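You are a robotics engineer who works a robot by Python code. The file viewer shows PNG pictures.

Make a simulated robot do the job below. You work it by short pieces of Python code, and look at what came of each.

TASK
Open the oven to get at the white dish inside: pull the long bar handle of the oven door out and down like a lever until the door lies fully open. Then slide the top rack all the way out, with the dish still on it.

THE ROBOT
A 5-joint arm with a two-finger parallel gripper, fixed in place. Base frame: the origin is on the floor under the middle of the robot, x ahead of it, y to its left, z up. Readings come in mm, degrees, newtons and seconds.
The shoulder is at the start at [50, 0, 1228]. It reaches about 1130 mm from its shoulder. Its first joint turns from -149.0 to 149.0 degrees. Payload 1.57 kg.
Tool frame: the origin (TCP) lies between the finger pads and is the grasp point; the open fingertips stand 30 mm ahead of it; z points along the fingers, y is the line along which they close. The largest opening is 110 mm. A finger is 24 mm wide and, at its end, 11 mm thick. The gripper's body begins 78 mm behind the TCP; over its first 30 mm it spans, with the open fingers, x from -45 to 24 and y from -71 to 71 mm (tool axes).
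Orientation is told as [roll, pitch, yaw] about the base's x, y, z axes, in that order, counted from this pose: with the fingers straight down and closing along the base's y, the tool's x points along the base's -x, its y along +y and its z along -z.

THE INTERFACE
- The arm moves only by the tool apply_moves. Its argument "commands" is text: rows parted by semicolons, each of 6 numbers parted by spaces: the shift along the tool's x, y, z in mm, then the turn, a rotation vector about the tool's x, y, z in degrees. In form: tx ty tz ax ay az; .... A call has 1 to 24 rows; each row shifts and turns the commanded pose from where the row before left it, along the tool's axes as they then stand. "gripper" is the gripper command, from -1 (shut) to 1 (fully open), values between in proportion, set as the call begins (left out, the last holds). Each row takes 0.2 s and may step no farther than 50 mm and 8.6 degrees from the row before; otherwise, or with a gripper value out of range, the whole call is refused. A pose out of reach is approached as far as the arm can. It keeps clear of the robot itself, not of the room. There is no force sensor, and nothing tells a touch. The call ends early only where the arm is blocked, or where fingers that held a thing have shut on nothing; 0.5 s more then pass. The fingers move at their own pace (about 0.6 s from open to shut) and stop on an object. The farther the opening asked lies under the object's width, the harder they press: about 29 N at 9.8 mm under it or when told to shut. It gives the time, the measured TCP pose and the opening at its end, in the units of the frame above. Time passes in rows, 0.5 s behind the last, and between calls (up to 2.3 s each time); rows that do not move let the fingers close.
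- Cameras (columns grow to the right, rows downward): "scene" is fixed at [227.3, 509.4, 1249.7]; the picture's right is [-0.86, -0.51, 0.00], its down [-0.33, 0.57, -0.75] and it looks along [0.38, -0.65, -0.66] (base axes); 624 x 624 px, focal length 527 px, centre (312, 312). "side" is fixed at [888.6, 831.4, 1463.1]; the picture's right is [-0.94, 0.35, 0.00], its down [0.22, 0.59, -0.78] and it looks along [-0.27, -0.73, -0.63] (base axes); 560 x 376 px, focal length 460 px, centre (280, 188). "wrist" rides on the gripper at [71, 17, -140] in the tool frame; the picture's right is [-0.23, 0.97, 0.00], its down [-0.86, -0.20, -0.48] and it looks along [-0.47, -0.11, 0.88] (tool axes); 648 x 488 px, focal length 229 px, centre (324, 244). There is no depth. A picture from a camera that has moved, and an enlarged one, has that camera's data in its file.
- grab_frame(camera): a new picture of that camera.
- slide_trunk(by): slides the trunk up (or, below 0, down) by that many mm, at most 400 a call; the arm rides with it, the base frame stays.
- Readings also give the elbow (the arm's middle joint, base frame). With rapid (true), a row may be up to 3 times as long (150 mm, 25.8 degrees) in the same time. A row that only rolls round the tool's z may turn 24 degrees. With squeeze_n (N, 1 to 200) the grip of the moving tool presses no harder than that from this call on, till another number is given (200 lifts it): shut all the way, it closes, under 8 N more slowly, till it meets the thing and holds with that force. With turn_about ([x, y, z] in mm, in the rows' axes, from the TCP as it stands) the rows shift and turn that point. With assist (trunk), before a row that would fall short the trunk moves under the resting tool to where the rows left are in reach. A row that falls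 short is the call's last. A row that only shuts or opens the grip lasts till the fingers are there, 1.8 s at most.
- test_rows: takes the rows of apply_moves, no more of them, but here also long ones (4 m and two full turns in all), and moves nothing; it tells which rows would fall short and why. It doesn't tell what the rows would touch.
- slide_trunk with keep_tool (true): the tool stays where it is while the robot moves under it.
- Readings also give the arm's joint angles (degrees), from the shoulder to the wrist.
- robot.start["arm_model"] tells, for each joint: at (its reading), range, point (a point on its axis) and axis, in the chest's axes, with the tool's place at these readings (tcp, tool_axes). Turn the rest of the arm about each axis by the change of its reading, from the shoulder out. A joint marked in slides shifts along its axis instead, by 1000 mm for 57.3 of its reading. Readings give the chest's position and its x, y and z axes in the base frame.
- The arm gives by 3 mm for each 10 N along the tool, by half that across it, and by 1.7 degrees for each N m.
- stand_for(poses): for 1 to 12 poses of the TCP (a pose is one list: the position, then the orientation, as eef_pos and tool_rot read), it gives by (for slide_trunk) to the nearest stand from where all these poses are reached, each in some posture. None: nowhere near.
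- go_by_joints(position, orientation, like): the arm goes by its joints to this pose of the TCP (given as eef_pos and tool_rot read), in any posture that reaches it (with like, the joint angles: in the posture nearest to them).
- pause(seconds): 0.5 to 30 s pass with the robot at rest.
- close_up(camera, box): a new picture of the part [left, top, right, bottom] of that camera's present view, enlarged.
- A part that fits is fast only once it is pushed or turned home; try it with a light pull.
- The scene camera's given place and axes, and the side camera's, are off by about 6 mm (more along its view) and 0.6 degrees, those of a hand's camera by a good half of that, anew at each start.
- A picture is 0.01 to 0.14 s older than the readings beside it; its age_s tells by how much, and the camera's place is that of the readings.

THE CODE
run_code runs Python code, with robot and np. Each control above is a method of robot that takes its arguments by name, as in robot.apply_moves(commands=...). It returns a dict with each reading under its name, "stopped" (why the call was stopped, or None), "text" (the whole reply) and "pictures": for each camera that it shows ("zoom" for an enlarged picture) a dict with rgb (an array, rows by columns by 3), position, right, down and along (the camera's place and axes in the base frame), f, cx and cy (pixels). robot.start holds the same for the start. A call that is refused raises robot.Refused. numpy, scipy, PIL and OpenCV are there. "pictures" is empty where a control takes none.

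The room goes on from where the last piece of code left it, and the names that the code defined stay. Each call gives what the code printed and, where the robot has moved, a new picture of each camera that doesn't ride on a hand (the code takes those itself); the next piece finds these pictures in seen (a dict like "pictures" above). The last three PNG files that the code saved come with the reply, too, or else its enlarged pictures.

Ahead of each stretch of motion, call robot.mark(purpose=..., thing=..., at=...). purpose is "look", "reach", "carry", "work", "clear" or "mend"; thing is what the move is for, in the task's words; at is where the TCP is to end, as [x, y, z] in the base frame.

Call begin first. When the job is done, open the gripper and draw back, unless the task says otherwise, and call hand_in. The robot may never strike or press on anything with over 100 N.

Request:
begin()

```text
The code runs in /workdir/runs/start0.
clock: 0.0
eef_pos: [471.5, -354.8, 990.2]
tool_rot: [0.0, 0.0, 0.0]
grip_width: 109.9
joint angles: [40.1, 0.0, 0.0, 1.8, 0.0, -90.0, -40.1]
elbow: [395.5, -291.6, 1227.8]
trunk travel left (down, up): [-723.0, 247.0]
chest position: [0.4, 0.0, 1227.7]
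chest axes: [[1.0, 0.0, 0.0], [0.0, 1.0, 0.0], [0.0, 0.0, 1.0]]
at 0 s; pictures: scene, side
```

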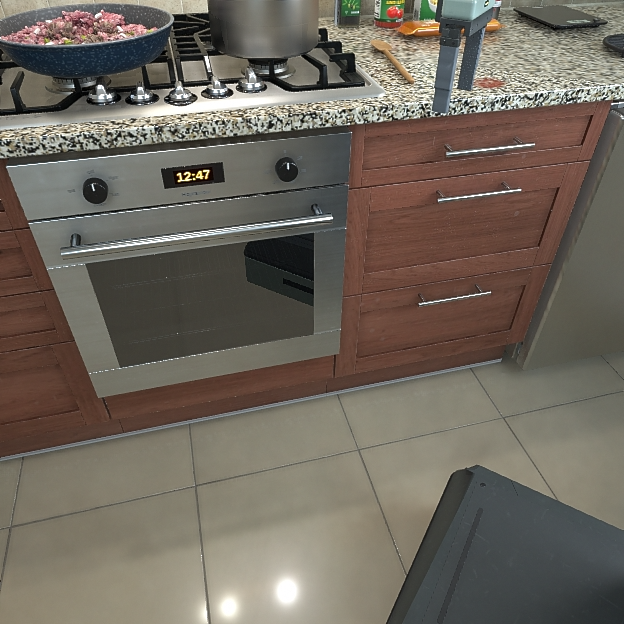

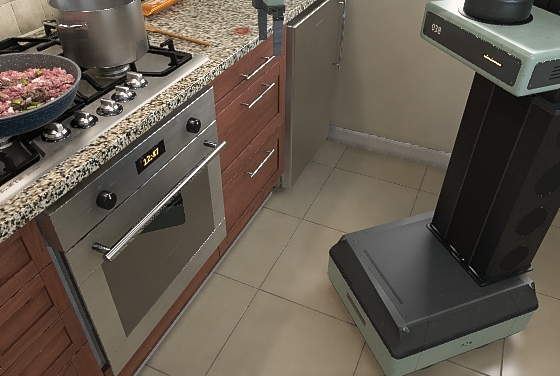

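```python
s=robot.start
for k,v in s.items():
    if k!='pictures': print(k,':',v)
for c,p in s['pictures'].items():
    print(c,{k:(v if k!='rgb' else v.shape) for k,v in p.items()})
r=robot.grab_frame(camera='wrist')
print(r['text'])
from PIL import Image
Image.fromarray(r['pictures']['wrist']['rgb']).save('w0.png')
print({k:(v if k!='rgb' else v.shape) for k,v in r['pictures']['wrist'].items()})
w0=r['pictures']['wrist']
print([m for m in dir(robot) if not m.startswith('_')])
```

```text
stopped : None
text : clock: 0.0
eef_pos: [471.5, -354.8, 990.2]
tool_rot: [0.0, 0.0, 0.0]
grip_width: 109.9
joint angles: [40.1, 0.0, 0.0, 1.8, 0.0, -90.0, -40.1]
elbow: [395.5, -291.6, 1227.8]
trunk travel left (down, up): [-723.0, 247.0]
chest position: [0.4, 0.0, 1227.7]
chest axes: [[1.0, 0.0, 0.0], [0.0, 1.0, 0.0], [0.0, 0.0, 1.0]]
clock : 0.0
eef_pos : [471.5, -354.8, 990.2]
tool_rot : [0.0, 0.0, 0.0]
grip_width : 109.9
joint angles : [40.1, 0.0, 0.0, 1.8, 0.0, -90.0, -40.1]
elbow : [395.5, -291.6, 1227.8]
trunk travel left (down, up) : [-723.0, 247.0]
chest position : [0.4, 0.0, 1227.7]
chest axes : [[1.0, 0.0, 0.0], [0.0, 1.0, 0.0], [0.0, 0.0, 1.0]]
arm_model : {'at': [40.12, 0.01, 0.0, 1.75, -0.01, -90.0, -40.12], 'range': [[-147.0, 147.0], [0.0, 0.0], [0.0, 0.0], [0.0, 22.0], [-164.0, 164.0], [-115.0, 115.0], [-172.0, 172.0]], 'point': [[50.0, 0.0, -109.8], [50.0, 0.0, 0.2], [355.9, -257.7, 0.2], [394.5, -290.3, 0.2], [394.5, -290.3, 0.2], [471.0, -354.7, 0.2], [471.0, -354.7, -64.8]], 'axis': [[0.0, 0.0, -1.0], [0.0, 0.0, 0.0], [0.0, 0.0, 0.0], [0.7647, -0.6444, 0.0], [0.7647, -0.6444, 0.0], [-0.6443, -0.7647, 0.0001], [0.0, -0.0001, -1.0]], 'slides': [False, False, False, True, False, False, False], 'tcp': [471.0, -354.8, -237.8], 'tool_axes': [[-1.0, 0.0, 0.0], [0.0, 1.0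, -0.0001], [0.0, -0.0001, -1.0]]}
scene {'position': array([ 227.3,  509.4, 1249.7]), 'right': array([-0.863 , -0.5051,  0.    ]), 'down': array([-0.3345,  0.5715, -0.7493]), 'along': array([ 0.3785, -0.6467, -0.6622]), 'f': 527.1, 'cx': 312.0, 'cy': 312.0, 'age_s': 0.015, 'rgb': (624, 624, 3)}
wrist {'position': array([ 399.1, -338.8, 1129.9]), 'right': array([ 2.274e-01,  9.739e-01, -2.000e-04]), 'down': array([ 0.855 , -0.1995,  0.4788]), 'along': array([ 0.4661, -0.1091, -0.878 ]), 'f': 229.1, 'cx': 324.0, 'cy': 244.0, 'age_s': 0.04, 'rgb': (488, 648, 3)}
side {'position': array([ 888.6,  831.4, 1463.1]), 'right': array([-0.9361,  0.3518,  0.    ]), 'down': array([ 0.2205,  0.5868, -0.7791]), 'along': array([-0.2741, -0.7293, -0.6268]), 'f': 460.2, 'cx': 280.0, 'cy': 188.0, 'age_s': 0.027, 'rgb': (376, 560, 3)}
taken
{'position': array([ 399.1, -338.8, 1129.9]), 'right': array([ 2.274e-01,  9.739e-01, -2.000e-04]), 'down': array([ 0.855 , -0.1995,  0.4788]), 'along': array([ 0.4661, -0.1091, -0.878 ]), 'f': 229.1, 'cx': 324.0, 'cy': 244.0, 'age_s': 0.04, 'rgb': (488, 648, 3)}
['Refused', 'start']
at 0 s; pictures: w0.png
```

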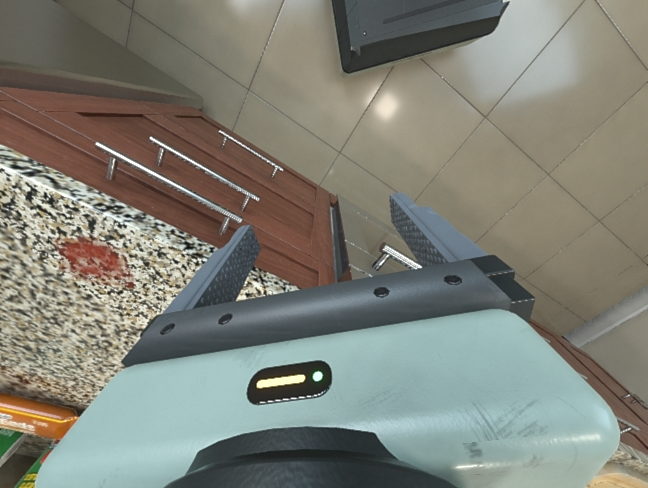

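```python
def zoom(cam,box,name):
    r=robot.close_up(camera=cam,box=box)
    p=r['pictures']['zoom']
    Image.fromarray(p['rgb']).save(name)
    print(name,p['rgb'].shape,p['f'],p['cx'],p['cy'])
    return p
z1=zoom('scene',[20,190,150,320],'z1.png')
z2=zoom('scene',[250,150,380,280],'z2.png')
z3=zoom('side',[70,110,250,290],'z3.png')
```

```text
z1.png (624, 624, 3) 2530.1 1401.6 585.6
z2.png (624, 624, 3) 2530.1 297.6 777.6
z3.png (376, 560, 3) 961.3 530.7 162.9
at 0 s; pictures: z1.png, z2.png, z3.png
```

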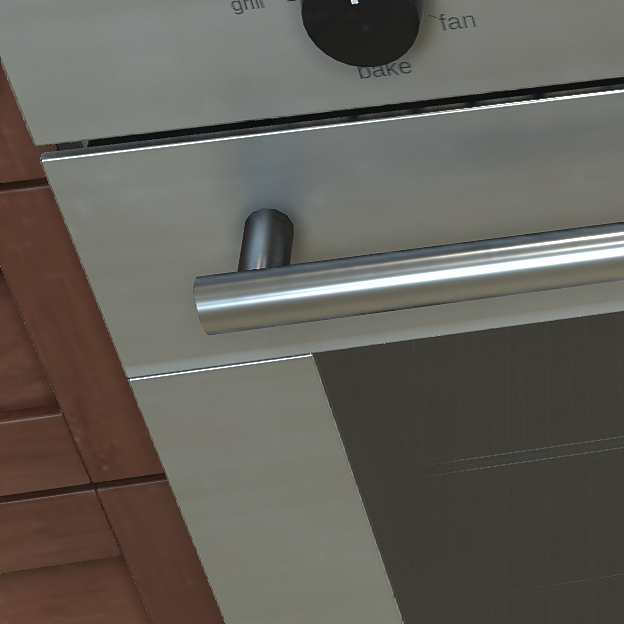

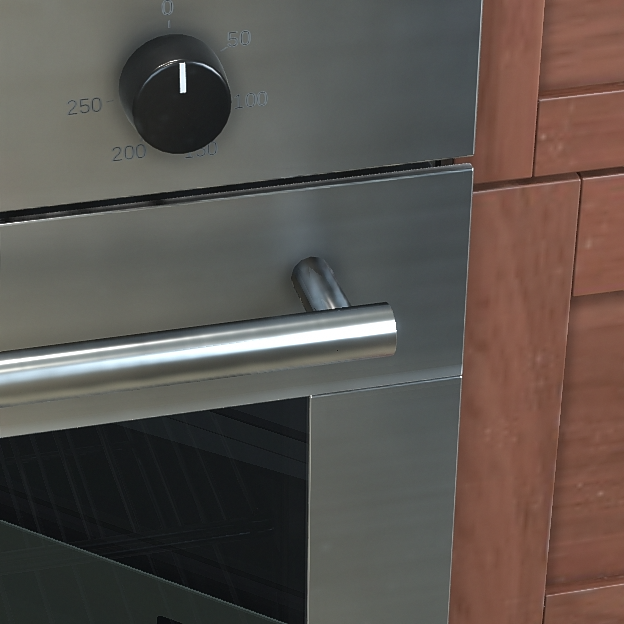

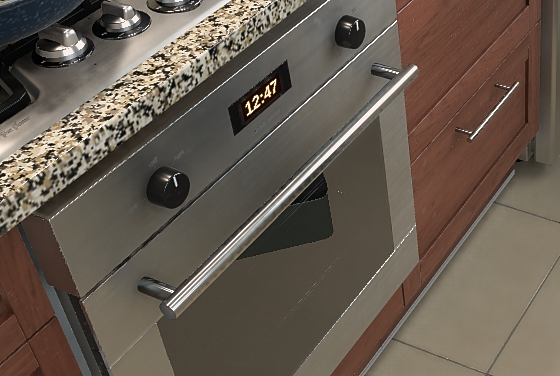

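```python
z4=zoom('scene',[60,340,190,470],'z4.png')
z5=zoom('scene',[270,290,400,420],'z5.png')
z6=zoom('side',[60,216,300,376],'z6.png')
```

```text
z4.png (624, 624, 3) 2530.1 1209.6 -134.4
z5.png (624, 624, 3) 2530.1 201.6 105.6
z6.png (376, 560, 3) 1073.7 513.3 -62.7
at 0 s; pictures: z4.png, z5.png, z6.png
```

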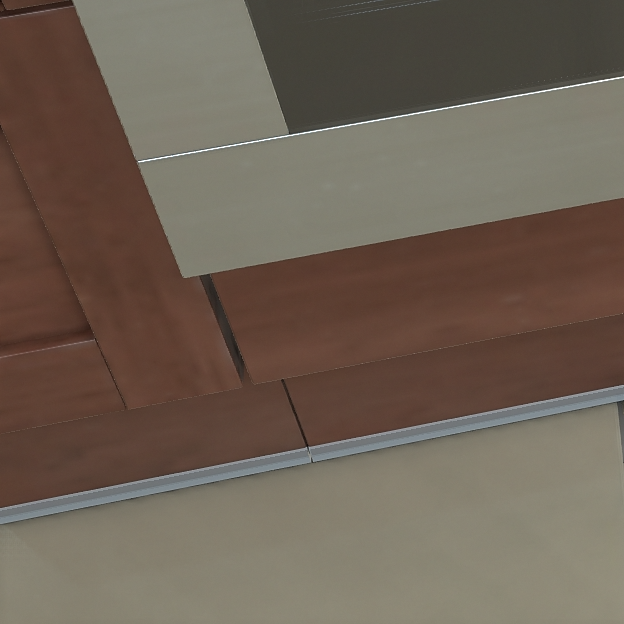

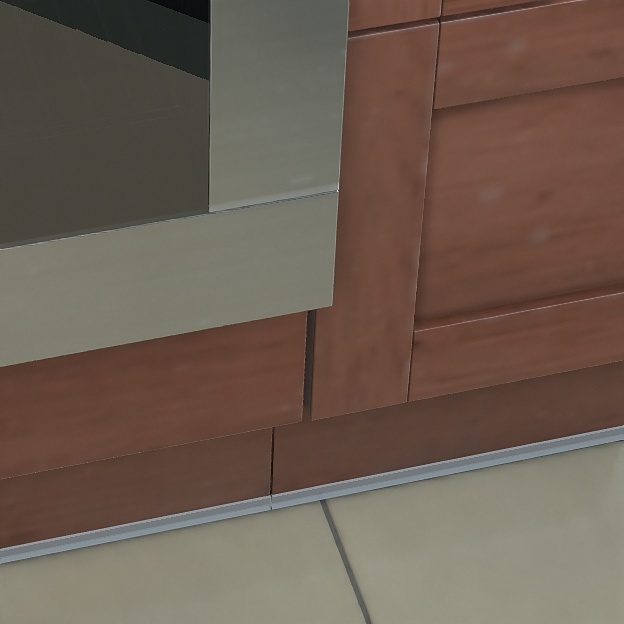

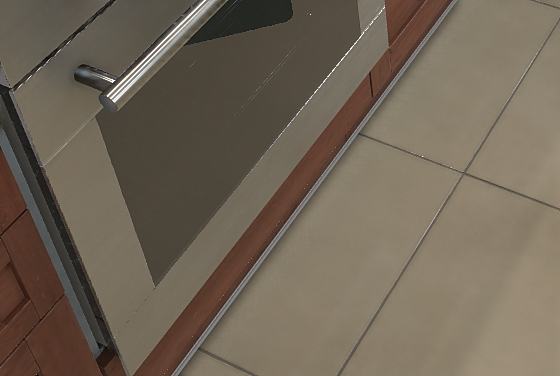

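```python
z7=zoom('side',[50,215,162,290],'z7.png')
z8=zoom('side',[160,100,272,175],'z8.png')
z9=zoom('side',[170,195,282,270],'z9.png')
```

```text
z7.png (376, 560, 3) 2300.9 1150.0 -134.5
z8.png (376, 560, 3) 2300.9 600.0 440.5
z9.png (376, 560, 3) 2300.9 550.0 -34.5
at 0 s; pictures: z7.png, z8.png, z9.png
```

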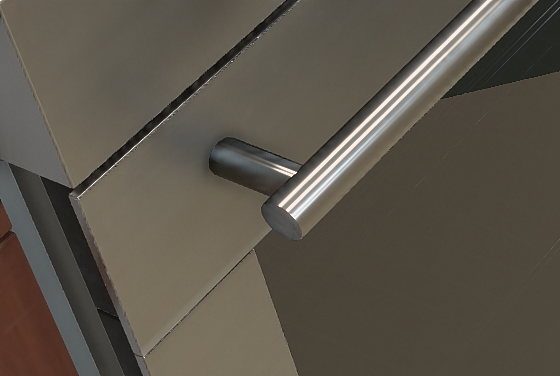

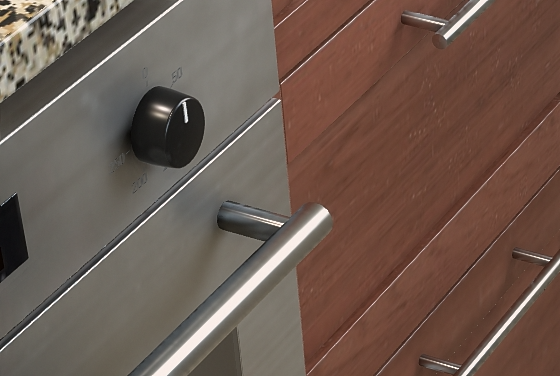

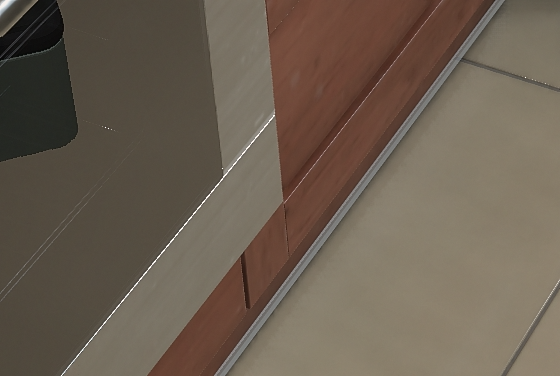

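```python
np.set_printoptions(precision=1,suppress=True,linewidth=150)
def ray(p,u,v):
    d=np.array(p['along'])+np.array(p['right'])*(u-p['cx'])/p['f']+np.array(p['down'])*(v-p['cy'])/p['f']
    return np.array(p['position'],float),d/np.linalg.norm(d)
def tri(*obs):
    A=np.zeros((3,3));b=np.zeros(3);R=[]
    for p,u,v in obs:
        o,d=ray(p,u,v);M=np.eye(3)-np.outer(d,d);A+=M;b+=M@o;R.append((o,M))
    x=np.linalg.solve(A,b)
    return x,[round(float(np.linalg.norm(M@(x-o))),1) for o,M in R]
def proj(p,X):
    d=np.array(X,float)-p['position']
    z=d@p['along']
    return np.array([p['cx']+p['f']*(d@p['right'])/z,p['cy']+p['f']*(d@p['down'])/z])
def onz(p,u,v,z):
    o,d=ray(p,u,v);return o+d*(z-o[2])/d[2]
pts={
'doorTL':((z1,42,160),(z7,77,197)),
'doorTR':((z2,472,168),(z8,280,99)),
'barL':((z1,203,305),(z7,281,221)),
'barR':((z2,392,329),(z8,319,215)),
'postL':((z1,269,228),(z7,222,157)),
'postR':((z2,311,277),(z8,227,216)),
'seamL':((z1,130,380),(z7,144,357)),
'glassTL':((z1,312,354),(z7,253,249)),
'glassBL':((z4,289,134),(z6,156,287)),
'glassBR':((z5,209,212),(z9,224,176)),
'seamBR':((z5,338,191),(z9,275,113)),
'doorBR':((z5,332,305),(z9,283,202)),
'knobR':((z2,183,79),(z8,186,112)),
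}
P={}
for k,o in pts.items():
    P[k],e=tri(*o);print(k,P[k],e)
sc0=s['pictures']['scene'];sd0=s['pictures']['side']
print(proj(sc0,[471.5,-354.8+55,960]),proj(sc0,[471.5,-354.8-55,960]),proj(sd0,[471.5,-354.8+55,960]),proj(sd0,[471.5,-354.8-55,960]))
print(proj(w0,P['barR']),proj(w0,P['postR']))
```

```text
doorTL [1074.    61.1  750. ] [6.8, 6.8]
doorTR [ 645.9 -353.3  752.9] [9.0, 9.0]
barL [1001.5   63.5  710.9] [6.2, 6.2]
barR [ 643.8 -282.4  713.7] [8.7, 8.7]
postL [1023.4   13.9  709.8] [6.7, 6.7]
postR [ 694.1 -303.5  712. ] [8.5, 8.5]
seamL [1073.8   62.2  648.5] [6.6, 6.6]
glassTL [1024.2   13.9  649.2] [6.6, 6.6]
glassBL [1023.8   17.   356.6] [7.3, 7.3]
glassBR [ 696.5 -303.8  358.7] [8.7, 8.7]
seamBR [ 647.2 -351.8  359. ] [9.5, 9.5]
doorBR [ 647.9 -352.2  272.5] [8.5, 8.5]
knobR [ 719.  -248.6  818. ] [8.5, 8.5]
[441.2  98.5] [464.1  78.1] [277.2  54.6] [264.1  40.3]
[377.6 243.4] [370.5 264.6]
at 0 s; pictures: none, as the robot has not moved
```

```python
za=zoom('scene',[400,10,510,120],'za.png')
zb=zoom('side',[220,0,320,67],'zb.png')
zc=zoom('wrist',[220,160,460,340],'zc.png')
print(robot.test_rows(commands='0 0 -40 0 0 0; 0 200 0 0 0 0; 0 0 40 0 0 0;0 0 40 0 0 0;0 0 200 0 0 0')['text'])
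print(robot.test_rows(commands='0 0 -40 0 0 0; -200 300 0 0 0 0; 0 0 40 0 0 0;0 0 40 0 0 0;0 0 200 0 0 0')['text'])
```

```text
za.png (624, 624, 3) 2990.1 -499.2 1713.2
zb.png (376, 560, 3) 2577.0 336.0 1052.8
zc.png (488, 648, 3) 618.7 280.8 227.8
would fall short: row 1, 2, 3, 4, 5 (row 1: the arm can't take that pose from this posture; short by 41.0 mm and 0.0 degrees; no clear posture reaches the last pose from here; with assist the robot looks for a place from which the rows are in reach)
would fall short: row 1, 2, 4, 5 (row 1: the arm can't take that pose from this posture; short by 41.0 mm and 0.0 degrees; no clear posture reaches the last pose from here; with assist the robot looks for a place from which the rows are in reach)
at 0 s; pictures: scene, side, za.png, zb.png, zc.png
```

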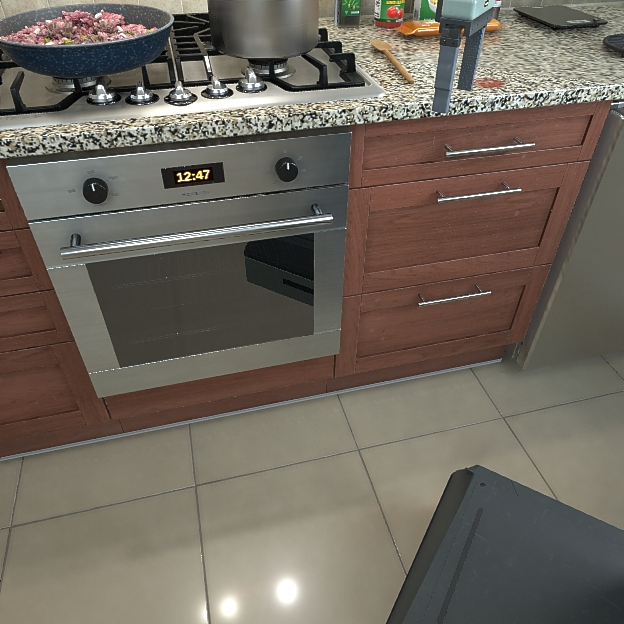

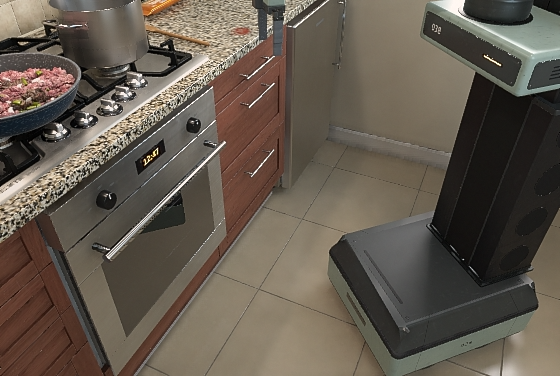

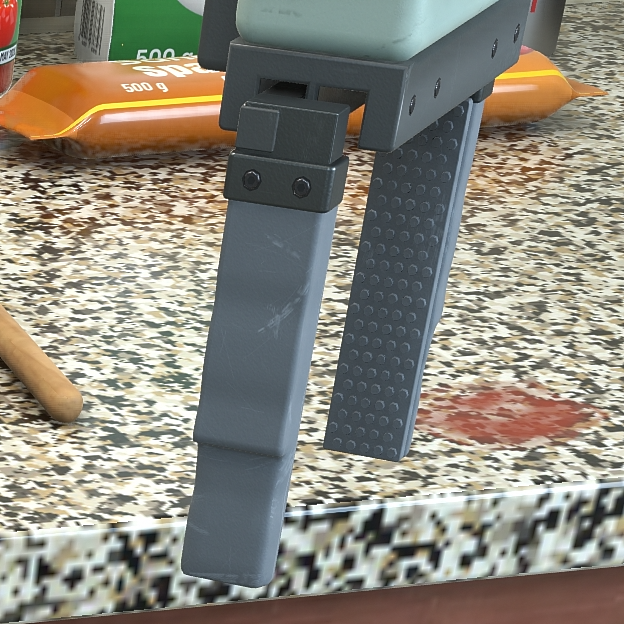

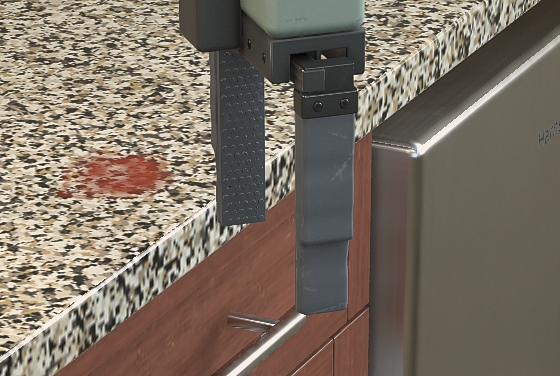

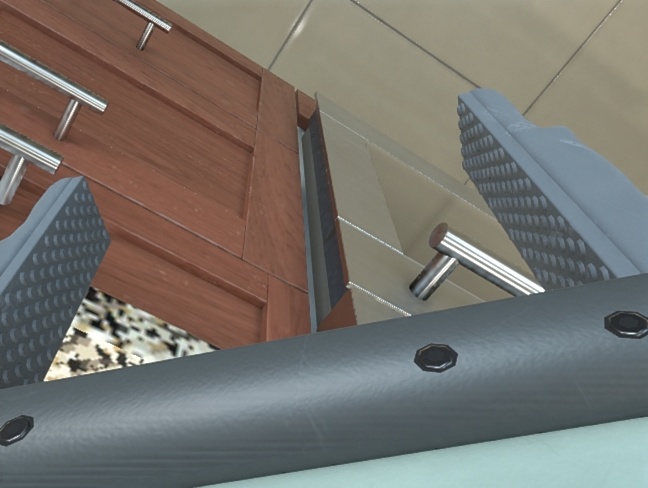

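```python
zd=zoom('scene',[420,120,550,250],'zd.png')
ze=zoom('side',[200,45,320,125],'ze.png')
zf=zoom('wrist',[80,90,300,255],'zf.png')
```

```text
zd.png (624, 624, 3) 2530.1 -518.4 921.6
ze.png (376, 560, 3) 2147.5 373.3 668.7
zf.png (488, 648, 3) 675.0 718.7 454.6
at 0 s; pictures: zd.png, ze.png, zf.png
```

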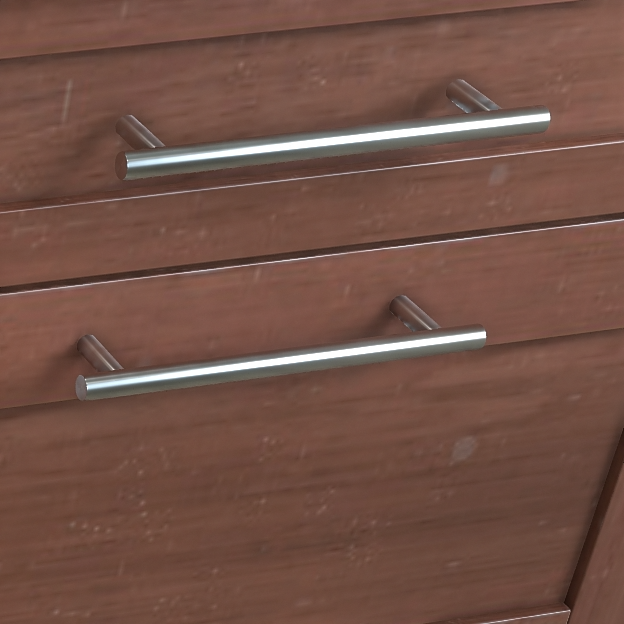

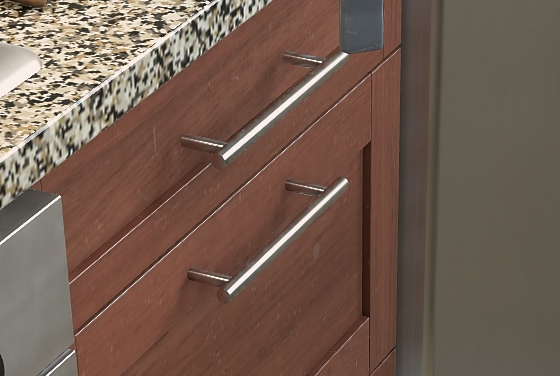

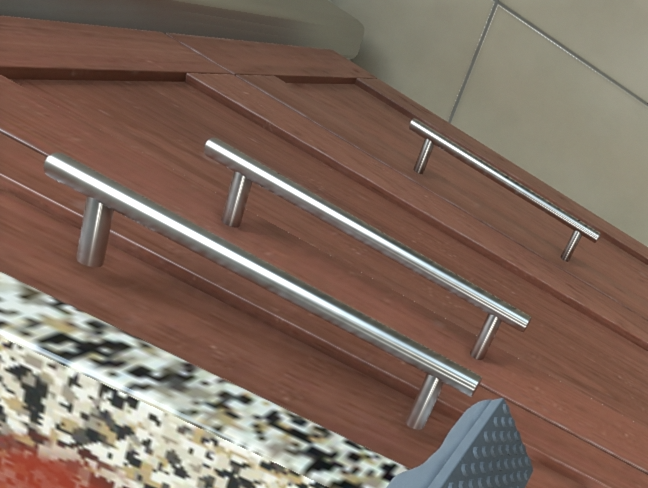

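```python
zg=zoom('scene',[320,350,560,590],'zg.png')
zh=zoom('side',[200,190,480,376],'zh.png')
zi=zoom('wrist',[230,0,530,225],'zi.png')
```

```text
zg.png (624, 624, 3) 1370.4 -20.8 -98.8
zh.png (376, 560, 3) 920.3 160.0 0.0
zi.png (488, 648, 3) 495.0 203.0 527.0
at 0 s; pictures: zg.png, zh.png, zi.png
```

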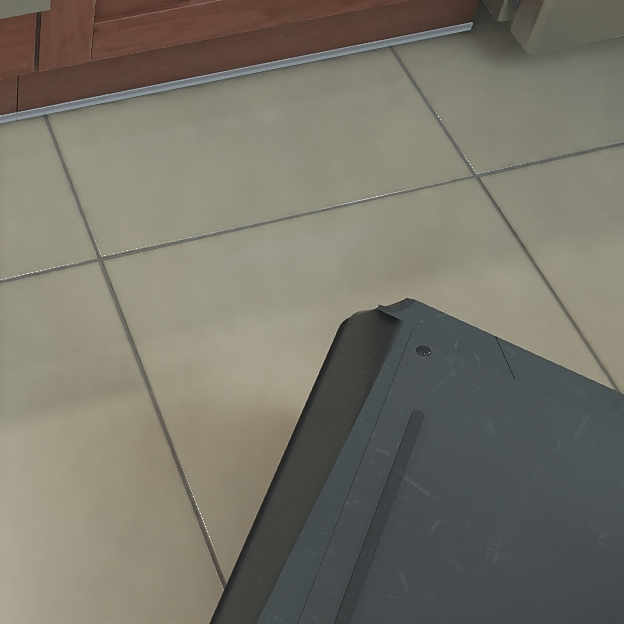

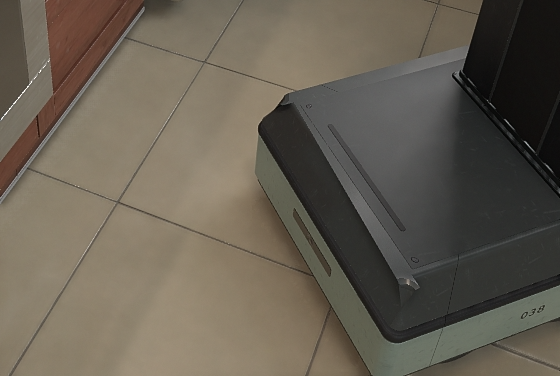

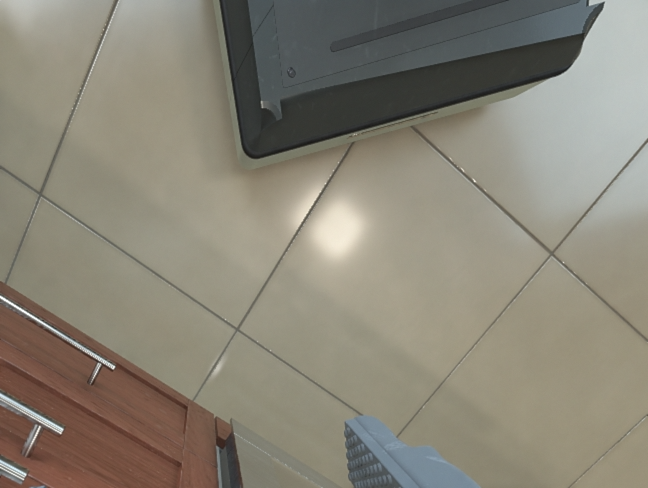

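```python
from scipy.optimize import least_squares
from scipy.spatial.transform import Rotation as Rot
for p in (z1,z2,z4,z5,za,zd,zg,sc0): p['cam']='scene'
for p in (z3,z6,z7,z8,z9,zb,ze,zh,sd0): p['cam']='side'
for p in (zc,zf,zi,w0): p['cam']='wrist'
obs={k:list(v) for k,v in pts.items()}
obs['barR'].append((zc,438,236)); obs['postR'].append((zc,419,291))
obs['seamBR'].append((zc,319,108)); obs['doorBR'].append((zc,316,92)); obs['doorTR'].append((zc,350,285))
obs['h1L']=[(zd,121,166),(ze,221,161),(zf,476,386)]
obs['h1R']=[(zd,547,119),(zf,49,166)]
obs['h2L']=[(zd,81,388),(ze,224,295),(zf,527,322)]
obs['h2R']=[(zd,484,335),(ze,343,184),(zf,209,149)]
obs['f1']=[(zg,100,259),(zh,117,202),(zi,238,329)]
obs['f2']=[(zg,477,176),(zh,205,62),(zi,41,195)]
obs['f3']=[(sc0,195.5,486),(zi,552,254)]
obs['screw']=[(zg,423,351),(zh,309,106),(zi,291,72)]
obs['tipA']=[(za,361,455),(zb,242.5,222.5),(zc,98,210)]
obs['tipB']=[(za,224,581),(zb,323.5,312)]
obs['tipC']=[(zc,460.5,133)]
known={'tipA':[471.3,-409.8,960.1],'tipB':[471.3,-288.8,960.1],'tipC':[471.3,-299.8,960.1]}
names=list(obs)
X0={k:tri(*obs[k])[0] if len(obs[k])>1 else np.array(known[k]) for k in names}
cams=['scene','side','wrist']
def corr(p,c):
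    B=np.array([p['right'],p['down'],p['along']]).T
    B2=B@Rot.from_rotvec(np.radians(c[3:])).as_matrix()
    q=dict(p);q['position']=np.array(p['position'])+B@c[:3];q['right'],q['down'],q['along']=B2.T
    return q
face=['doorTL','doorTR','seamL','glassTL','glassBL','glassBR','seamBR','doorBR']
def res(x):
    C={c:x[6*i:6*i+6] for i,c in enumerate(cams)}
    ang,dd=x[18:20]
    X={k:x[20+3*i:23+3*i] for i,k in enumerate(names)}
    r=[]
    for c in cams:
        k=0.6 if c=='wrist' else 1
        r+=list(C[c]/(k*np.array([4,4,7,.4,.4,.4])))
    for k in names:
        for p,u,v in obs[k]:
            r+=list((proj(corr(p,C[p['cam']]),X[k])-[u,v])/(2.5 if k[:3] in('tip','pos','bar') else 1.3))
    for k in known: r+=list((X[k]-known[k])/1.0)
    for k in('f1','f2','f3'): r.append(X[k][2]/1.0)
    n=np.array([-np.sin(ang),np.cos(ang),0])
    for k in face: r.append((X[k]@n-dd)/0.7)
    for a,b in(('doorTL','doorTR'),('barL','barR'),('glassBL','glassBR'),('h1L','h1R'),('h2L','h2R'),('postL','barL'),('postR','barR')): r.append((X[a][2]-X[b][2])/0.5)
    return np.array(r)
x0=np.concatenate([np.zeros(18),[np.radians(44),-702]]+[X0[k] for k in names])
sol=least_squares(res,x0)
x=sol.x;print(sol.cost*2,len(sol.fun)-len(x))
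CC={c:x[6*i:6*i+6] for i,c in enumerate(cams)}
np.set_printoptions(precision=2)
print(CC)
ang,dd=x[18:20];print(np.degrees(ang),dd)
N=np.array([-np.sin(ang),np.cos(ang),0]);U=np.array([np.cos(ang),np.sin(ang),0]);Z=np.array([0,0,1.])
X={k:x[20+3*i:23+3*i] for i,k in enumerate(names)}
u0=(X['doorTL']+X['doorTR'])@U/2
O=u0*U+dd*N
def toO(p): p=np.array(p)-O;return np.array([p@U,p@N,p[2]])
def frO(u,n,z): return O+u*U+n*N+z*Z
sd=np.sqrt(np.diag(np.linalg.inv(sol.jac.T@sol.jac)))
for i,k in enumerate(names): print(k,X[k],toO(X[k]),sd[20+3*i:23+3*i])
print(O)
```

```text
9011.997091463094 71
{'scene': array([ 14.69,   3.87, -48.43,  -0.1 ,  -0.91,  -1.34]), 'side': array([ 17.52,  30.06, -61.11,   0.31,  -0.55,  -0.56]), 'wrist': array([12.22, -0.18, 23.24, -0.25, -3.31,  1.72])}
46.12763873047747 -728.5975532176766
doorTL [1097.69   90.15  741.31] [315.73  -0.24 741.31] [2.41 2.28 1.14]
doorTR [ 658.87 -363.93  741.99] [-315.73    1.4   741.99] [1.1  1.34 1.07]
barL [1022.77   89.29  698.64] [263.18  53.18 698.64] [2.39 2.29 1.27]
barR [ 656.14 -291.83  698.81] [-265.65   53.34  698.81] [1.35 1.67 1.25]
postL [1046.     38.4   698.52] [242.6    1.17 698.52] [2.43 2.32 1.32]
postR [ 708.08 -311.48  698.71] [-243.82    2.28  698.71] [1.46 1.76 1.28]
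seamL [1097.93   90.22  633.25] [315.95  -0.36 633.25] [2.47 2.29 1.44]
glassTL [1047.1    37.64  633.74] [242.81  -0.16 633.74] [2.27 2.16 1.41]
glassBL [1046.99   38.82  321.85] [243.59   0.74 321.85] [2.5  2.19 1.99]
glassBR [ 709.01 -313.02  322.12] [-244.28    0.55  322.12] [1.61 1.69 1.97]
seamBR [ 658.15 -367.76  321.23] [-318.99   -0.73  321.23] [1.54 1.7  1.97]
doorBR [ 658.44 -368.15  230.1 ] [-319.08   -1.21  230.1 ] [1.65 1.77 2.23]
knobR [ 730.74 -244.03  814.56] [-179.49   32.69  814.56] [1.29 1.73 1.19]
h1L [ 505.7  -495.4   798.67] [-516.67   20.71  798.67] [0.97 1.3  1.1 ]
h1R [ 359.03 -632.94  799.93] [-717.47   31.12  799.93] [1.18 1.94 1.15]
h2L [ 506.94 -501.72  686.77] [-520.36   15.43  686.77] [1.07 1.43 1.23]
h2R [ 360.22 -644.32  687.74] [-724.84   22.37  687.74] [1.25 1.91 1.25]
f1 [ 543.1  -286.81   -6.98] [-340.38  138.31   -6.98] [2.29 2.65 0.98]
f2 [ 218.76 -611.47   -3.52] [-799.2   147.12   -3.52] [2.41 2.9  0.98]
f3 [656.63 207.93  13.56] [ 94.96 399.35  13.56] [3.08 3.2  0.99]
screw [ 205.05 -195.71  208.68] [-508.99  445.14  208.68] [1.93 2.3  2.73]
tipA [ 471.26 -407.63  959.51] [-477.26  106.36  959.51] [0.72 0.84 0.79]
tipB [ 468.64 -290.62  958.53] [-394.73  189.34  958.53] [0.75 0.92 0.79]
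tipC [ 474.44 -304.79  960.58] [-400.92  175.34  960.58] [0.78 0.82 0.96]
[ 878.7  -137.29    0.  ]
at 0 s; pictures: none, as the robot has not moved
```

```python
obs['f3']=[(sc0,195.5,486)]
X0['f3']=onz(sc0,195.5,486,0)
def fit():
    global sol,x,CC,ang,dd,N,U,X,O,u0
    x0=np.concatenate([np.zeros(18),[np.radians(44),-702]]+[X0[k] for k in names])
    sol=least_squares(res,x0,loss='soft_l1',f_scale=2)
    x=sol.x;print(sol.cost*2,len(sol.fun)-len(x))
    CC={c:x[6*i:6*i+6] for i,c in enumerate(cams)}
    print(CC)
    ang,dd=x[18:20];print(np.degrees(ang),dd)
    N=np.array([-np.sin(ang),np.cos(ang),0]);U=np.array([np.cos(ang),np.sin(ang),0])
    X={k:x[20+3*i:23+3*i] for i,k in enumerate(names)}
    u0=(X['doorTL']+X['doorTR'])@U/2
    O=u0*U+dd*N
    sd=np.sqrt(np.diag(np.linalg.inv(sol.jac.T@sol.jac)))
    for i,k in enumerate(names): print(k,X[k],toO(X[k]),sd[20+3*i:23+3*i],[np.round(proj(corr(p,CC[p['cam']]),X[k])-[u,v],1).tolist() for p,u,v in obs[k]])
    print(O)
fit()
```

```text
40.87341580597319 69
{'scene': array([ -2.88,  -3.13, -13.57,   0.55,   0.01,  -0.19]), 'side': array([ 1.29,  0.14,  0.69, -0.04,  0.07, -0.25]), 'wrist': array([ 3.35, -0.12,  1.09,  0.  , -0.03,  0.01])}
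44.817344958462876 -700.4027203997501
doorTL [1068.29   73.9   766.14] [296.57  -0.16 766.14] [2.46 2.36 1.15] [[-0.1, -0.4], [0.4, 0.4]]
doorTR [ 647.28 -343.89  766.14] [-296.57    0.23  766.14] [1.11 1.37 1.08] [[-0.2, -0.4], [-1.0, -0.0], [-0.2, -1.4]]
barL [997.59  74.89 726.38] [247.11  50.37 726.38] [2.42 2.36 1.28] [[0.2, 0.7], [-0.4, -0.3]]
barR [ 645.24 -273.71  726.42] [-248.54   51.45  726.42] [1.34 1.7  1.25] [[-0.3, -0.4], [-0.7, 1.3], [-0.9, -2.3]]
postL [1018.77   26.49  726.31] [228.02   1.12 726.31] [2.46 2.38 1.33] [[-0.7, -0.0], [0.3, -0.9]]
postR [ 694.35 -292.89  726.35] [-227.23    3.23  726.35] [1.45 1.76 1.28] [[-0.1, -0.1], [0.5, -0.7], [0.5, 0.7]]
seamL [1068.33   74.21  665.56] [296.82   0.03 665.56] [2.51 2.37 1.44] [[0.0, 0.1], [-0.1, -0.1]]
glassTL [1019.77   25.85  665.83] [228.27  -0.05 665.83] [2.32 2.24 1.42] [[-0.2, 0.6], [-0.1, -0.6]]
glassBL [1020.08   26.48  374.76] [228.94   0.19 374.76] [2.53 2.26 2.02] [[0.3, -0.2], [-0.6, 0.4]]
glassBR [ 696.66 -295.16  374.78] [-227.18   -0.01  374.78] [1.6  1.7  1.99] [[0.1, -0.0], [-0.0, 0.1]]
seamBR [ 647.64 -343.85  374.01] [-296.28    0.    374.01] [1.54 1.72 2.  ] [[0.9, -0.5], [0.4, 1.2], [0.6, 2.0]]
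doorBR [ 648.23 -343.6   289.64] [-295.69   -0.24  289.64] [1.64 1.78 2.26] [[-0.3, 0.6], [-0.0, -1.0], [0.5, -0.7]]
knobR [ 719.37 -237.88  831.15] [-170.7    24.61  831.15] [1.31 1.75 1.18] [[0.0, -0.0], [0.0, 0.1]]
h1L [ 504.25 -488.53  806.17] [-499.97   -1.56  806.17] [1.02 1.38 1.12] [[1.8, 0.6], [-1.8, 0.8], [0.6, 0.7]]
h1R [ 362.68 -630.97  805.93] [-700.79   -2.82  805.93] [1.21 2.04 1.18] [[-0.0, -1.1], [0.3, -0.5]]
h2L [ 504.77 -488.45  702.13] [-499.54   -1.87  702.13] [1.13 1.47 1.23] [[1.3, 0.2], [0.5, 1.0], [0.4, 3.1]]
h2R [ 363.28 -629.83  702.07] [-699.56   -2.42  702.07] [1.28 1.95 1.26] [[-1.6, 0.4], [-0.2, -1.6], [-0.5, -1.3]]
f1 [ 549.11 -295.53    0.03] [-332.12  103.73    0.03] [2.37 2.8  0.98] [[-0.2, 0.1], [0.9, 0.0], [-0.5, 0.6]]
f2 [ 228.32 -613.78    0.08] [-783.98  104.08    0.08] [2.5  3.02 0.99] [[-0.4, 0.2], [0.0, 0.1], [-0.6, -0.2]]
f3 [869.29  24.43  -0.  ] [120.53 105.02  -0.  ] [4.62 4.53 1.  ] [[0.0, -0.0]]
screw [ 218.03 -175.04  270.46] [-482.04  422.56  270.46] [1.91 2.32 2.74] [[-0.4, 0.2], [-0.0, -0.6], [-0.3, -0.2]]
tipA [ 471.4  -409.97  959.81] [-467.89   77.32  959.81] [0.74 0.86 0.8 ] [[-0.4, -0.7], [2.4, 0.6], [-0.0, 0.5]]
tipB [ 470.95 -289.47  960.03] [-383.28  163.12  960.03] [0.78 1.   0.79] [[-2.4, 0.2], [3.1, -1.2]]
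tipC [ 471.36 -299.6   960.17] [-390.13  155.64  960.17] [0.8  0.85 0.96] [[-0.4, -0.1]]
[ 857.81 -135.02    0.  ]
at 0 s; pictures: none, as the robot has not moved
```

```python
zj=zoom('side',[60,300,173,376],'zj.png')
zk=zoom('wrist',[305,180,385,240],'zk.png')
zl=zoom('scene',[80,170,340,430],'zl.png')
```

```text
zj.png (376, 560, 3) 2276.7 1088.9 -554.1
zk.png (488, 648, 3) 1856.1 153.9 519.4
zl.png (624, 624, 3) 1265.0 556.8 340.8
at 0 s; pictures: zj.png, zk.png, zl.png
```

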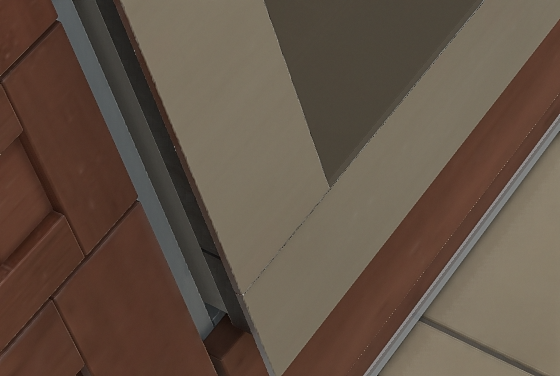

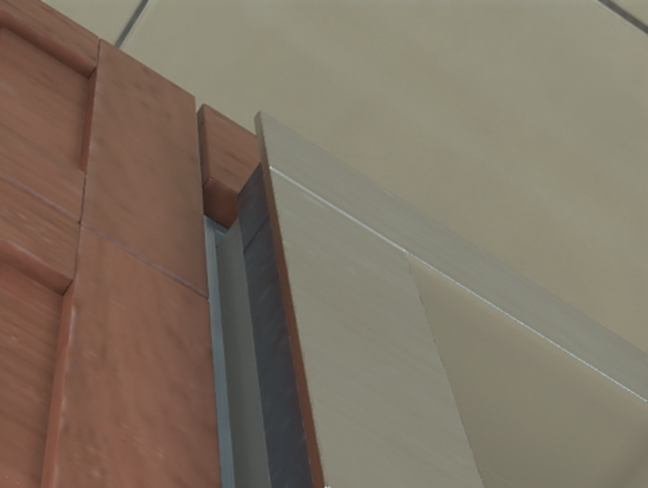

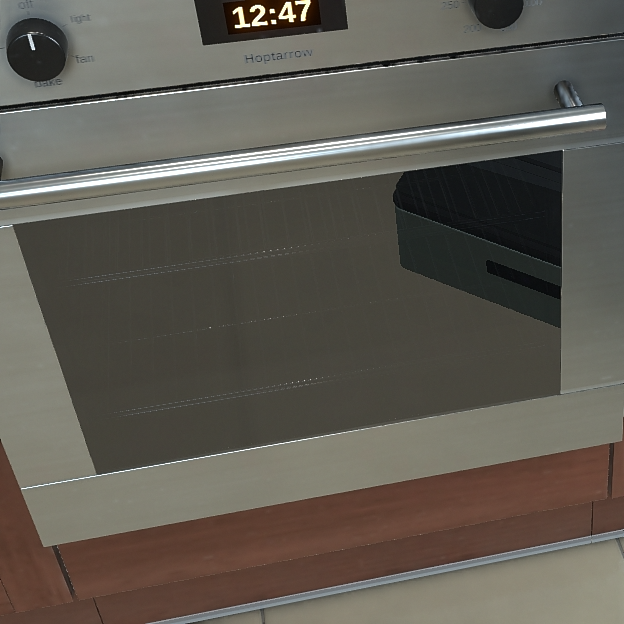

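```python
def C(p,cam=None): return corr(p,CC[cam or p['cam']])
def onu(p,px,py,u):
    o,d=ray(p,px,py);t=(u-(o-O)@U)/(d@U);return toO(o+t*d)
def onn(p,px,py,n):
    o,d=ray(p,px,py);t=(n-(o-O)@N)/(d@N);return toO(o+t*d)
for q in((237,196),(261,164),(259,111),(254,119)): print(onu(C(zk,'wrist'),*q,-296.5),onu(C(zk,'wrist'),*q,-292))
AM=s['arm_model']
def fk(q,zc):
    R=np.eye(3);t=np.zeros(3)
    for i in range(7):
        a=np.array(AM['axis'][i]);p=np.array(AM['point'][i]);d=q[i]-AM['at'][i]
        if not a.any(): continue
        a=a/np.linalg.norm(a)
        if AM['slides'][i]: Ri=np.eye(3);ti=a*d*1000/57.3
        else: Ri=Rot.from_rotvec(a*np.radians(d)).as_matrix();ti=p-Ri@p
        t=R@ti+t;R=R@Ri
    return R@np.array(AM['tcp'])+t+[0,0,zc],R@np.array(AM['tool_axes']).T
R0=np.diag([-1.,1,-1])
def rpy2R(r): return Rot.from_euler('xyz',r,degrees=True).as_matrix()@R0
def R2rpy(R): return Rot.from_matrix(R@R0.T).as_euler('xyz',degrees=True)
def ik(p,R):
    W=p-238*R[:,2];az=np.arctan2(W[1],W[0]-50);r=np.hypot(W[1],W[0]-50)
    a=np.array([np.cos(az),np.sin(az),0]);l=np.array([-np.sin(az),np.cos(az),0]);t=R[:,2]
    j6=-np.degrees(np.arccos(t@a));j5=np.degrees(np.arctan2(t@l,-t[2]))
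    q=[-np.degrees(az),0,0,1.75+(r-550.5)*0.0573,j5,j6,0]
    _,R1=fk(q,W[2]);q[6]=np.degrees(np.arctan2(R[:,0]@R1[:,1],R[:,0]@R1[:,0]))
    return np.array(q),W[2]-0.2
def toolR(e,sx):
    e=np.radians(e);t=-np.cos(e)*N-np.sin(e)*Z;xx=sx*U
    return np.array([xx,np.cross(t,xx),t]).T
H=np.array([-20.,300.]);B0=np.array([50.8,726.4])
def rot2(v,th):
    c,s_=np.cos(np.radians(th)),np.sin(np.radians(th));return np.array([c*v[0]+s_*v[1],-s_*v[0]+c*v[1]])
def bar(th): return H+rot2(B0-H,th)
def aim(b,L,zw,u,sx):
    e=np.degrees(np.arcsin((zw-b[1])/L));R=toolR(e,sx)
    return frO(u,*b)-(L-238)*R[:,2],R,e
for sx in(1,-1):
    print(sx)
    for th,L in[(0,350),(0,248)]+[(t,248) for t in range(10,80,10)]+[(75,248)]:
        p,R,e=aim(bar(th),L,505.5,75,sx);q,zc_=ik(p,R);p2,R2=fk(q,zc_)
        print(th,L,round(e,1),round(e+th,1),p,q,round(np.linalg.norm(p2-p),2),round(np.abs(R2-R).max(),4))
```

```text
[-296.5   -23.77  353.19] [-292.    -29.18  332.59]
[-296.5    -5.29  357.31] [-292.    -10.22  336.82]
[-296.5    -0.93  290.48] [-292.     -5.74  268.21]
[-296.5    -5.14  291.07] [-292.    -10.06  268.82]
1
0 350 -39.1 -39.1 [813.97  15.5  655.71] [ -13.01    0.      0.      7.48 -133.76  -65.87 -158.62] 0.17 0.0001
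0 248 -63.0 -63.0 [872.   -42.9  717.49] [  -2.6     0.      0.     12.98 -159.3   -72.22 -141.06] 0.16 0.0001
10 248 -54.6 -44.6 [819.69   9.75 699.48] [  -9.09    0.      0.      9.23 -150.01  -70.22 -149.62] 0.16 0.0001
20 248 -43.6 -23.6 [770.31  59.44 669.58] [ -16.88    0.      0.      6.06 -137.13  -70.16 -159.92] 0.17 0.0001
30 248 -31.2 -1.2 [725.58 104.45 628.7 ] [ -25.07    0.      0.      3.86 -122.73  -73.2  -169.47] 0.17 0.0001
40 248 -17.8 22.2 [686.98 143.31 578.08] [ -32.51    0.      0.      2.63 -108.15  -78.28 -176.19] 0.16 0.0001
50 248 -3.3 46.7 [655.76 174.73 519.27] [ -38.07    0.      0.      2.11  -93.34  -83.26 -179.61] 0.16 0.0001
60 248 12.5 72.5 [632.99 197.64 454.05] [-40.85   0.     0.     1.96 -77.49 -86.13 179.14] 0.16 0.0001
70 248 30.6 100.6 [619.55 211.17 384.4 ] [-39.98   0.     0.     2.   -59.32 -85.84 177.54] 0.16 0.0001
75 248 41.3 116.3 [616.58 214.15 348.57] [-37.75   0.     0.     2.13 -48.53 -84.69 175.33] 0.16 0.0001
-1
0 350 -39.1 -39.1 [813.97  15.5  655.71] [ -13.01    0.      0.      7.48 -133.76  -65.87   21.38] 0.02 0.0001
0 248 -63.0 -63.0 [872.   -42.9  717.49] [  -2.6     0.      0.     12.98 -159.3   -72.22   38.94] 0.04 0.0001
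10 248 -54.6 -44.6 [819.69   9.75 699.48] [  -9.09    0.      0.      9.23 -150.01  -70.22   30.38] 0.03 0.0001
20 248 -43.6 -23.6 [770.31  59.44 669.58] [ -16.88    0.      0.      6.06 -137.13  -70.16   20.08] 0.02 0.0001
30 248 -31.2 -1.2 [725.58 104.45 628.7 ] [ -25.07    0.      0.      3.86 -122.73  -73.2    10.53] 0.0 0.0001
40 248 -17.8 22.2 [686.98 143.31 578.08] [ -32.51    0.      0.      2.63 -108.15  -78.28    3.81] 0.01 0.0001
50 248 -3.3 46.7 [655.76 174.73 519.27] [-38.07   0.     0.     2.11 -93.34 -83.26   0.39] 0.01 0.0001
60 248 12.5 72.5 [632.99 197.64 454.05] [-40.85   0.     0.     1.96 -77.49 -86.13  -0.86] 0.01 0.0001
70 248 30.6 100.6 [619.55 211.17 384.4 ] [-39.98   0.     0.     2.   -59.32 -85.84  -2.46] 0.02 0.0001
75 248 41.3 116.3 [616.58 214.15 348.57] [-37.75   0.     0.     2.13 -48.53 -84.69  -4.67] 0.02 0.0001
at 0 s; pictures: none, as the robot has not moved
```

```python
cmd=[np.array(s['eef_pos'],float),rpy2R(s['tool_rot'])]
def rows_for(poses,start=None):
    p,R=start or cmd;out=[];mx=[0,0]
    for p2,R2 in poses:
        t=R.T@(p2-p);rv=np.degrees(Rot.from_matrix(R.T@R2).as_rotvec())
        mx=[max(mx[0],np.linalg.norm(t)),max(mx[1],np.linalg.norm(rv))]
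        out.append(' '.join('%.3f'%v for v in list(t)+list(rv)));p,R=p2,R2
    return '; '.join(out),mx
def test(poses):
    c,mx=rows_for(poses);print(len(poses),np.round(mx,1),robot.test_rows(commands=c)['text'])
def report(r):
    global last
    last=r
    R=rpy2R(r['tool_rot'])
    print('stopped',r['stopped'],'t',r['clock'],'pos',r['eef_pos'],'O',toO(r['eef_pos']),'grip',r['grip_width'],'q',r['joint angles'],'chest',r['chest position'][2])
    print('  err(tool axes)',cmd[1].T@(np.array(r['eef_pos'])-cmd[0]),'rot',np.degrees(Rot.from_matrix(cmd[1].T@R).as_rotvec()))
def go(poses,**kw):
    c,mx=rows_for(poses)
    r=robot.apply_moves(commands=c,**kw)
    cmd[0],cmd[1]=poses[-1][0].copy(),poses[-1][1].copy()
    report(r)
    if r['stopped']: print(r['text'])
    return r
def gv(w): return 2*w/110-1
ZW=506.0
pp,Rp,e=aim(B0,350,ZW,75,-1);qp,_=ik(pp,Rp)
q0=np.array(AM['at']);zc0=1227.9
def path(t):
    a=1-(1-t)**1.35;b=t**1.25;c=t**2.5
    return fk(q0+(qp-q0)*np.array([a,0,0,c,b,c,b]),zc0)
def resample(path,n,ease=2,dm=50,da=8.6):
    ts=np.linspace(0,1,400);ps=[path(t) for t in ts]
    d=[0]+[max(np.linalg.norm(b[0]-a[0])/dm,np.degrees(Rot.from_matrix(a[1].T@b[1]).magnitude())/da) for a,b in zip(ps,ps[1:])]
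    d=np.cumsum(d);w=np.array([min(1,(i+1)/(ease+0.5),(n-i)/(ease+0.5)) for i in range(n)]);w=np.cumsum(w)/w.sum()
    return [path(t) for t in np.interp(w*d[-1],d,ts)]
PS=resample(path,24)
for p,R in PS[::2]+[PS[-1]]: print(toO(p+30*R[:,2]),toO(p-238*R[:,2]))
test(PS)
```

```text
[-415.69  118.    960.24] [-407.12  119.15 1228.1 ]
[-384.54  117.12  967.07] [-326.47  134.84 1228.1 ]
[-363.51  106.13  986.95] [-257.95  156.38 1228.11]
[-341.42   89.19 1018.11] [-201.55  179.5  1228.11]
[-313.28   70.91 1058.15] [-153.46  202.8  1228.12]
[-277.42   55.13 1104.64] [-111.46  225.51 1228.12]
[-233.73   44.73 1155.22] [ -74.01  247.21 1228.13]
[-182.85   41.72 1207.68] [ -40.02  267.57 1228.13]
[-125.8   47.3 1259.9] [  -8.68  286.25 1228.13]
[ -63.76   61.83 1309.75] [  20.58  302.76 1228.13]
[   1.73   84.52 1354.94] [  47.97  316.04 1228.13]
[  62.04  109.41 1389.92] [  70.63  322.89 1228.13]
[  74.98  114.5  1396.86] [  74.98  322.71 1228.13]
24 [38.2  6.6] every row is in reach
at 0 s; pictures: scene, side
```

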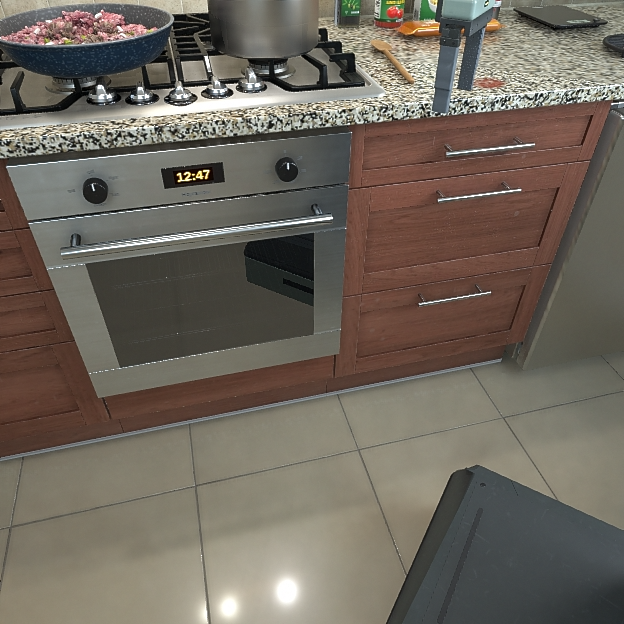

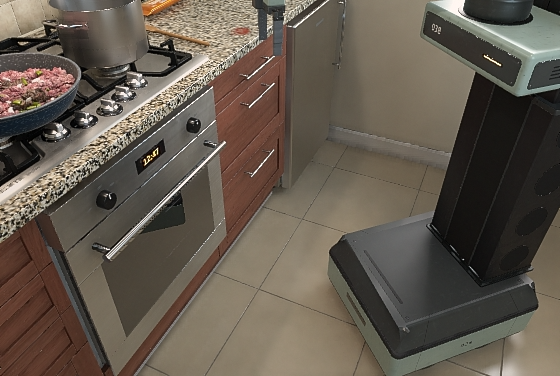

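```python
pg,Rg,e=aim(B0,248,ZW,75,-1)
robot.mark(purpose='reach',thing='long bar handle of the oven door',at=[round(float(v),1) for v in pg])
PS=resample(path,22)
r=go(PS,gripper=gv(46))
def trunk(by):
    z_=last['chest position'][2]
    r=robot.slide_trunk(by=by);cmd[0]=cmd[0]+[0,0,by];report(r);print(r['trunk travel left (down, up)']);return r
def wrist(name=None):
    p=robot.grab_frame(camera='wrist')['pictures']['wrist'];p['cam']='wrist'
    if name: Image.fromarray(p['rgb']).save(name)
    return p
if not r['stopped']:
    r=trunk(-400)
w1=wrist('w1.png')
```

```text
stopped None t 5.0 pos [815.8, 18.2, 1377.1] O [  78.2  138.3 1377.1] grip 46.4 q [-13.3, 0.0, 0.0, 7.6, -133.3, -66.2, 21.1] chest 1227.9
  err(tool axes) [-3.22  0.37 -0.93] rot [-0.02  0.28  0.16]
stopped None t 10.0 pos [816.0, 16.7, 977.3] O [ 77.28 137.09 977.3 ] grip 46.4 q [-13.2, 0.0, 0.0, 7.6, -133.6, -66.0, 21.1] chest 828.0
  err(tool axes) [-2.3   0.97  0.13] rot [ 0.08  0.09 -0.07]
[-323.0, 647.0]
at 10 s; pictures: scene, side, w1.png
```

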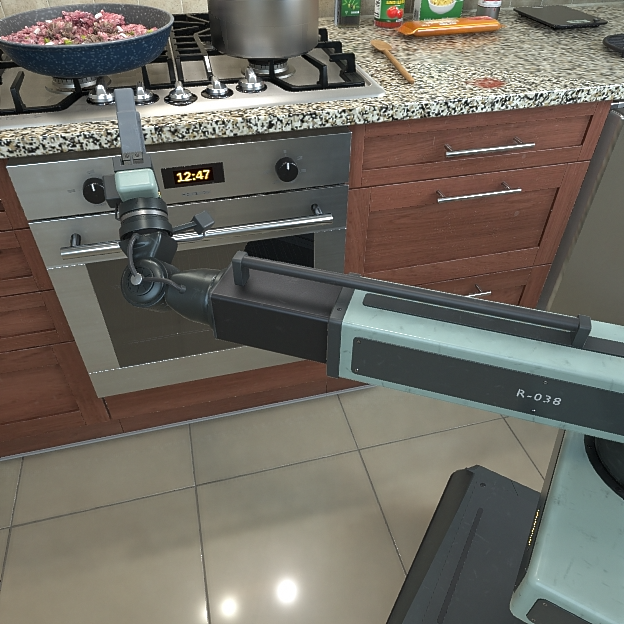

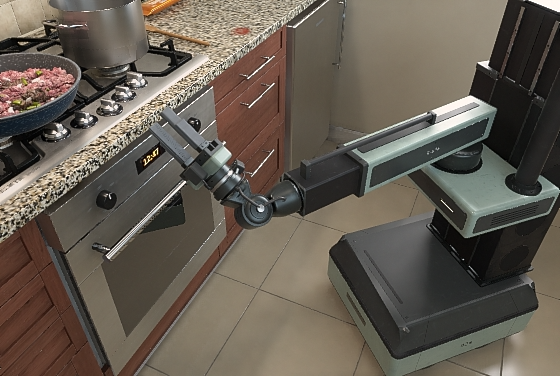

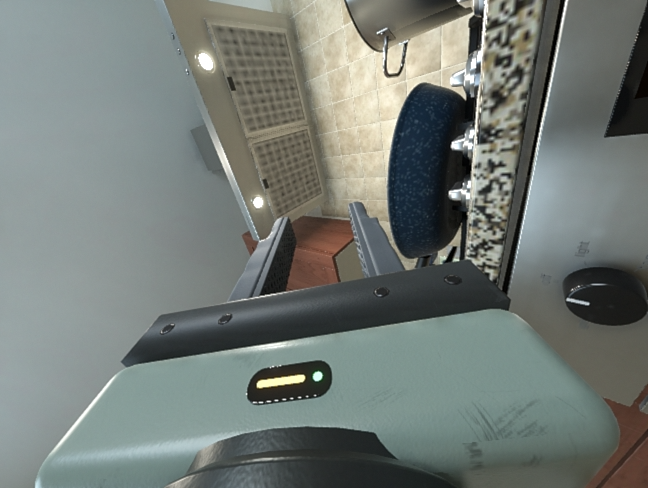

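```python
sc1=seen['scene'];sd1=seen['side'];r1=last
r=trunk(-322)
w2=wrist('w2.png')
import cv2
def draw(p,segs,name,scale=2,cam=None,pts_=()):
    q=C(p,cam);im=cv2.resize(np.ascontiguousarray(p['rgb']),None,fx=scale,fy=scale,interpolation=cv2.INTER_CUBIC)
    for a,b in segs:
        for t in np.linspace(0,1,40):
            X_=a+(b-a)*t
            if (X_-q['position'])@q['along']>10:
                uv=proj(q,X_)*scale;cv2.circle(im,(int(uv[0]),int(uv[1])),1,(255,0,0),-1)
    for X_ in pts_:
        uv=proj(q,X_)*scale;cv2.circle(im,(int(uv[0]),int(uv[1])),3,(0,255,0),1)
    Image.fromarray(im).save(name)
draw(w2,[(frO(-248,*B0),frO(248,*B0)),(frO(-297,0,766),frO(297,0,766)),(frO(-297,0,665.7),frO(297,0,665.7))],'w2.png')
```

```text
stopped None t 14.0 pos [814.9, 17.1, 653.9] O [ 76.79 138.15 653.9 ] grip 46.4 q [-13.2, 0.0, 0.0, 7.6, -133.6, -66.0, 21.1] chest 504.3
  err(tool axes) [-1.8   1.39 -1.57] rot [ 0.08  0.09 -0.07]
[-1.0, 969.0]
at 14 s; pictures: scene, side, w2.png
```

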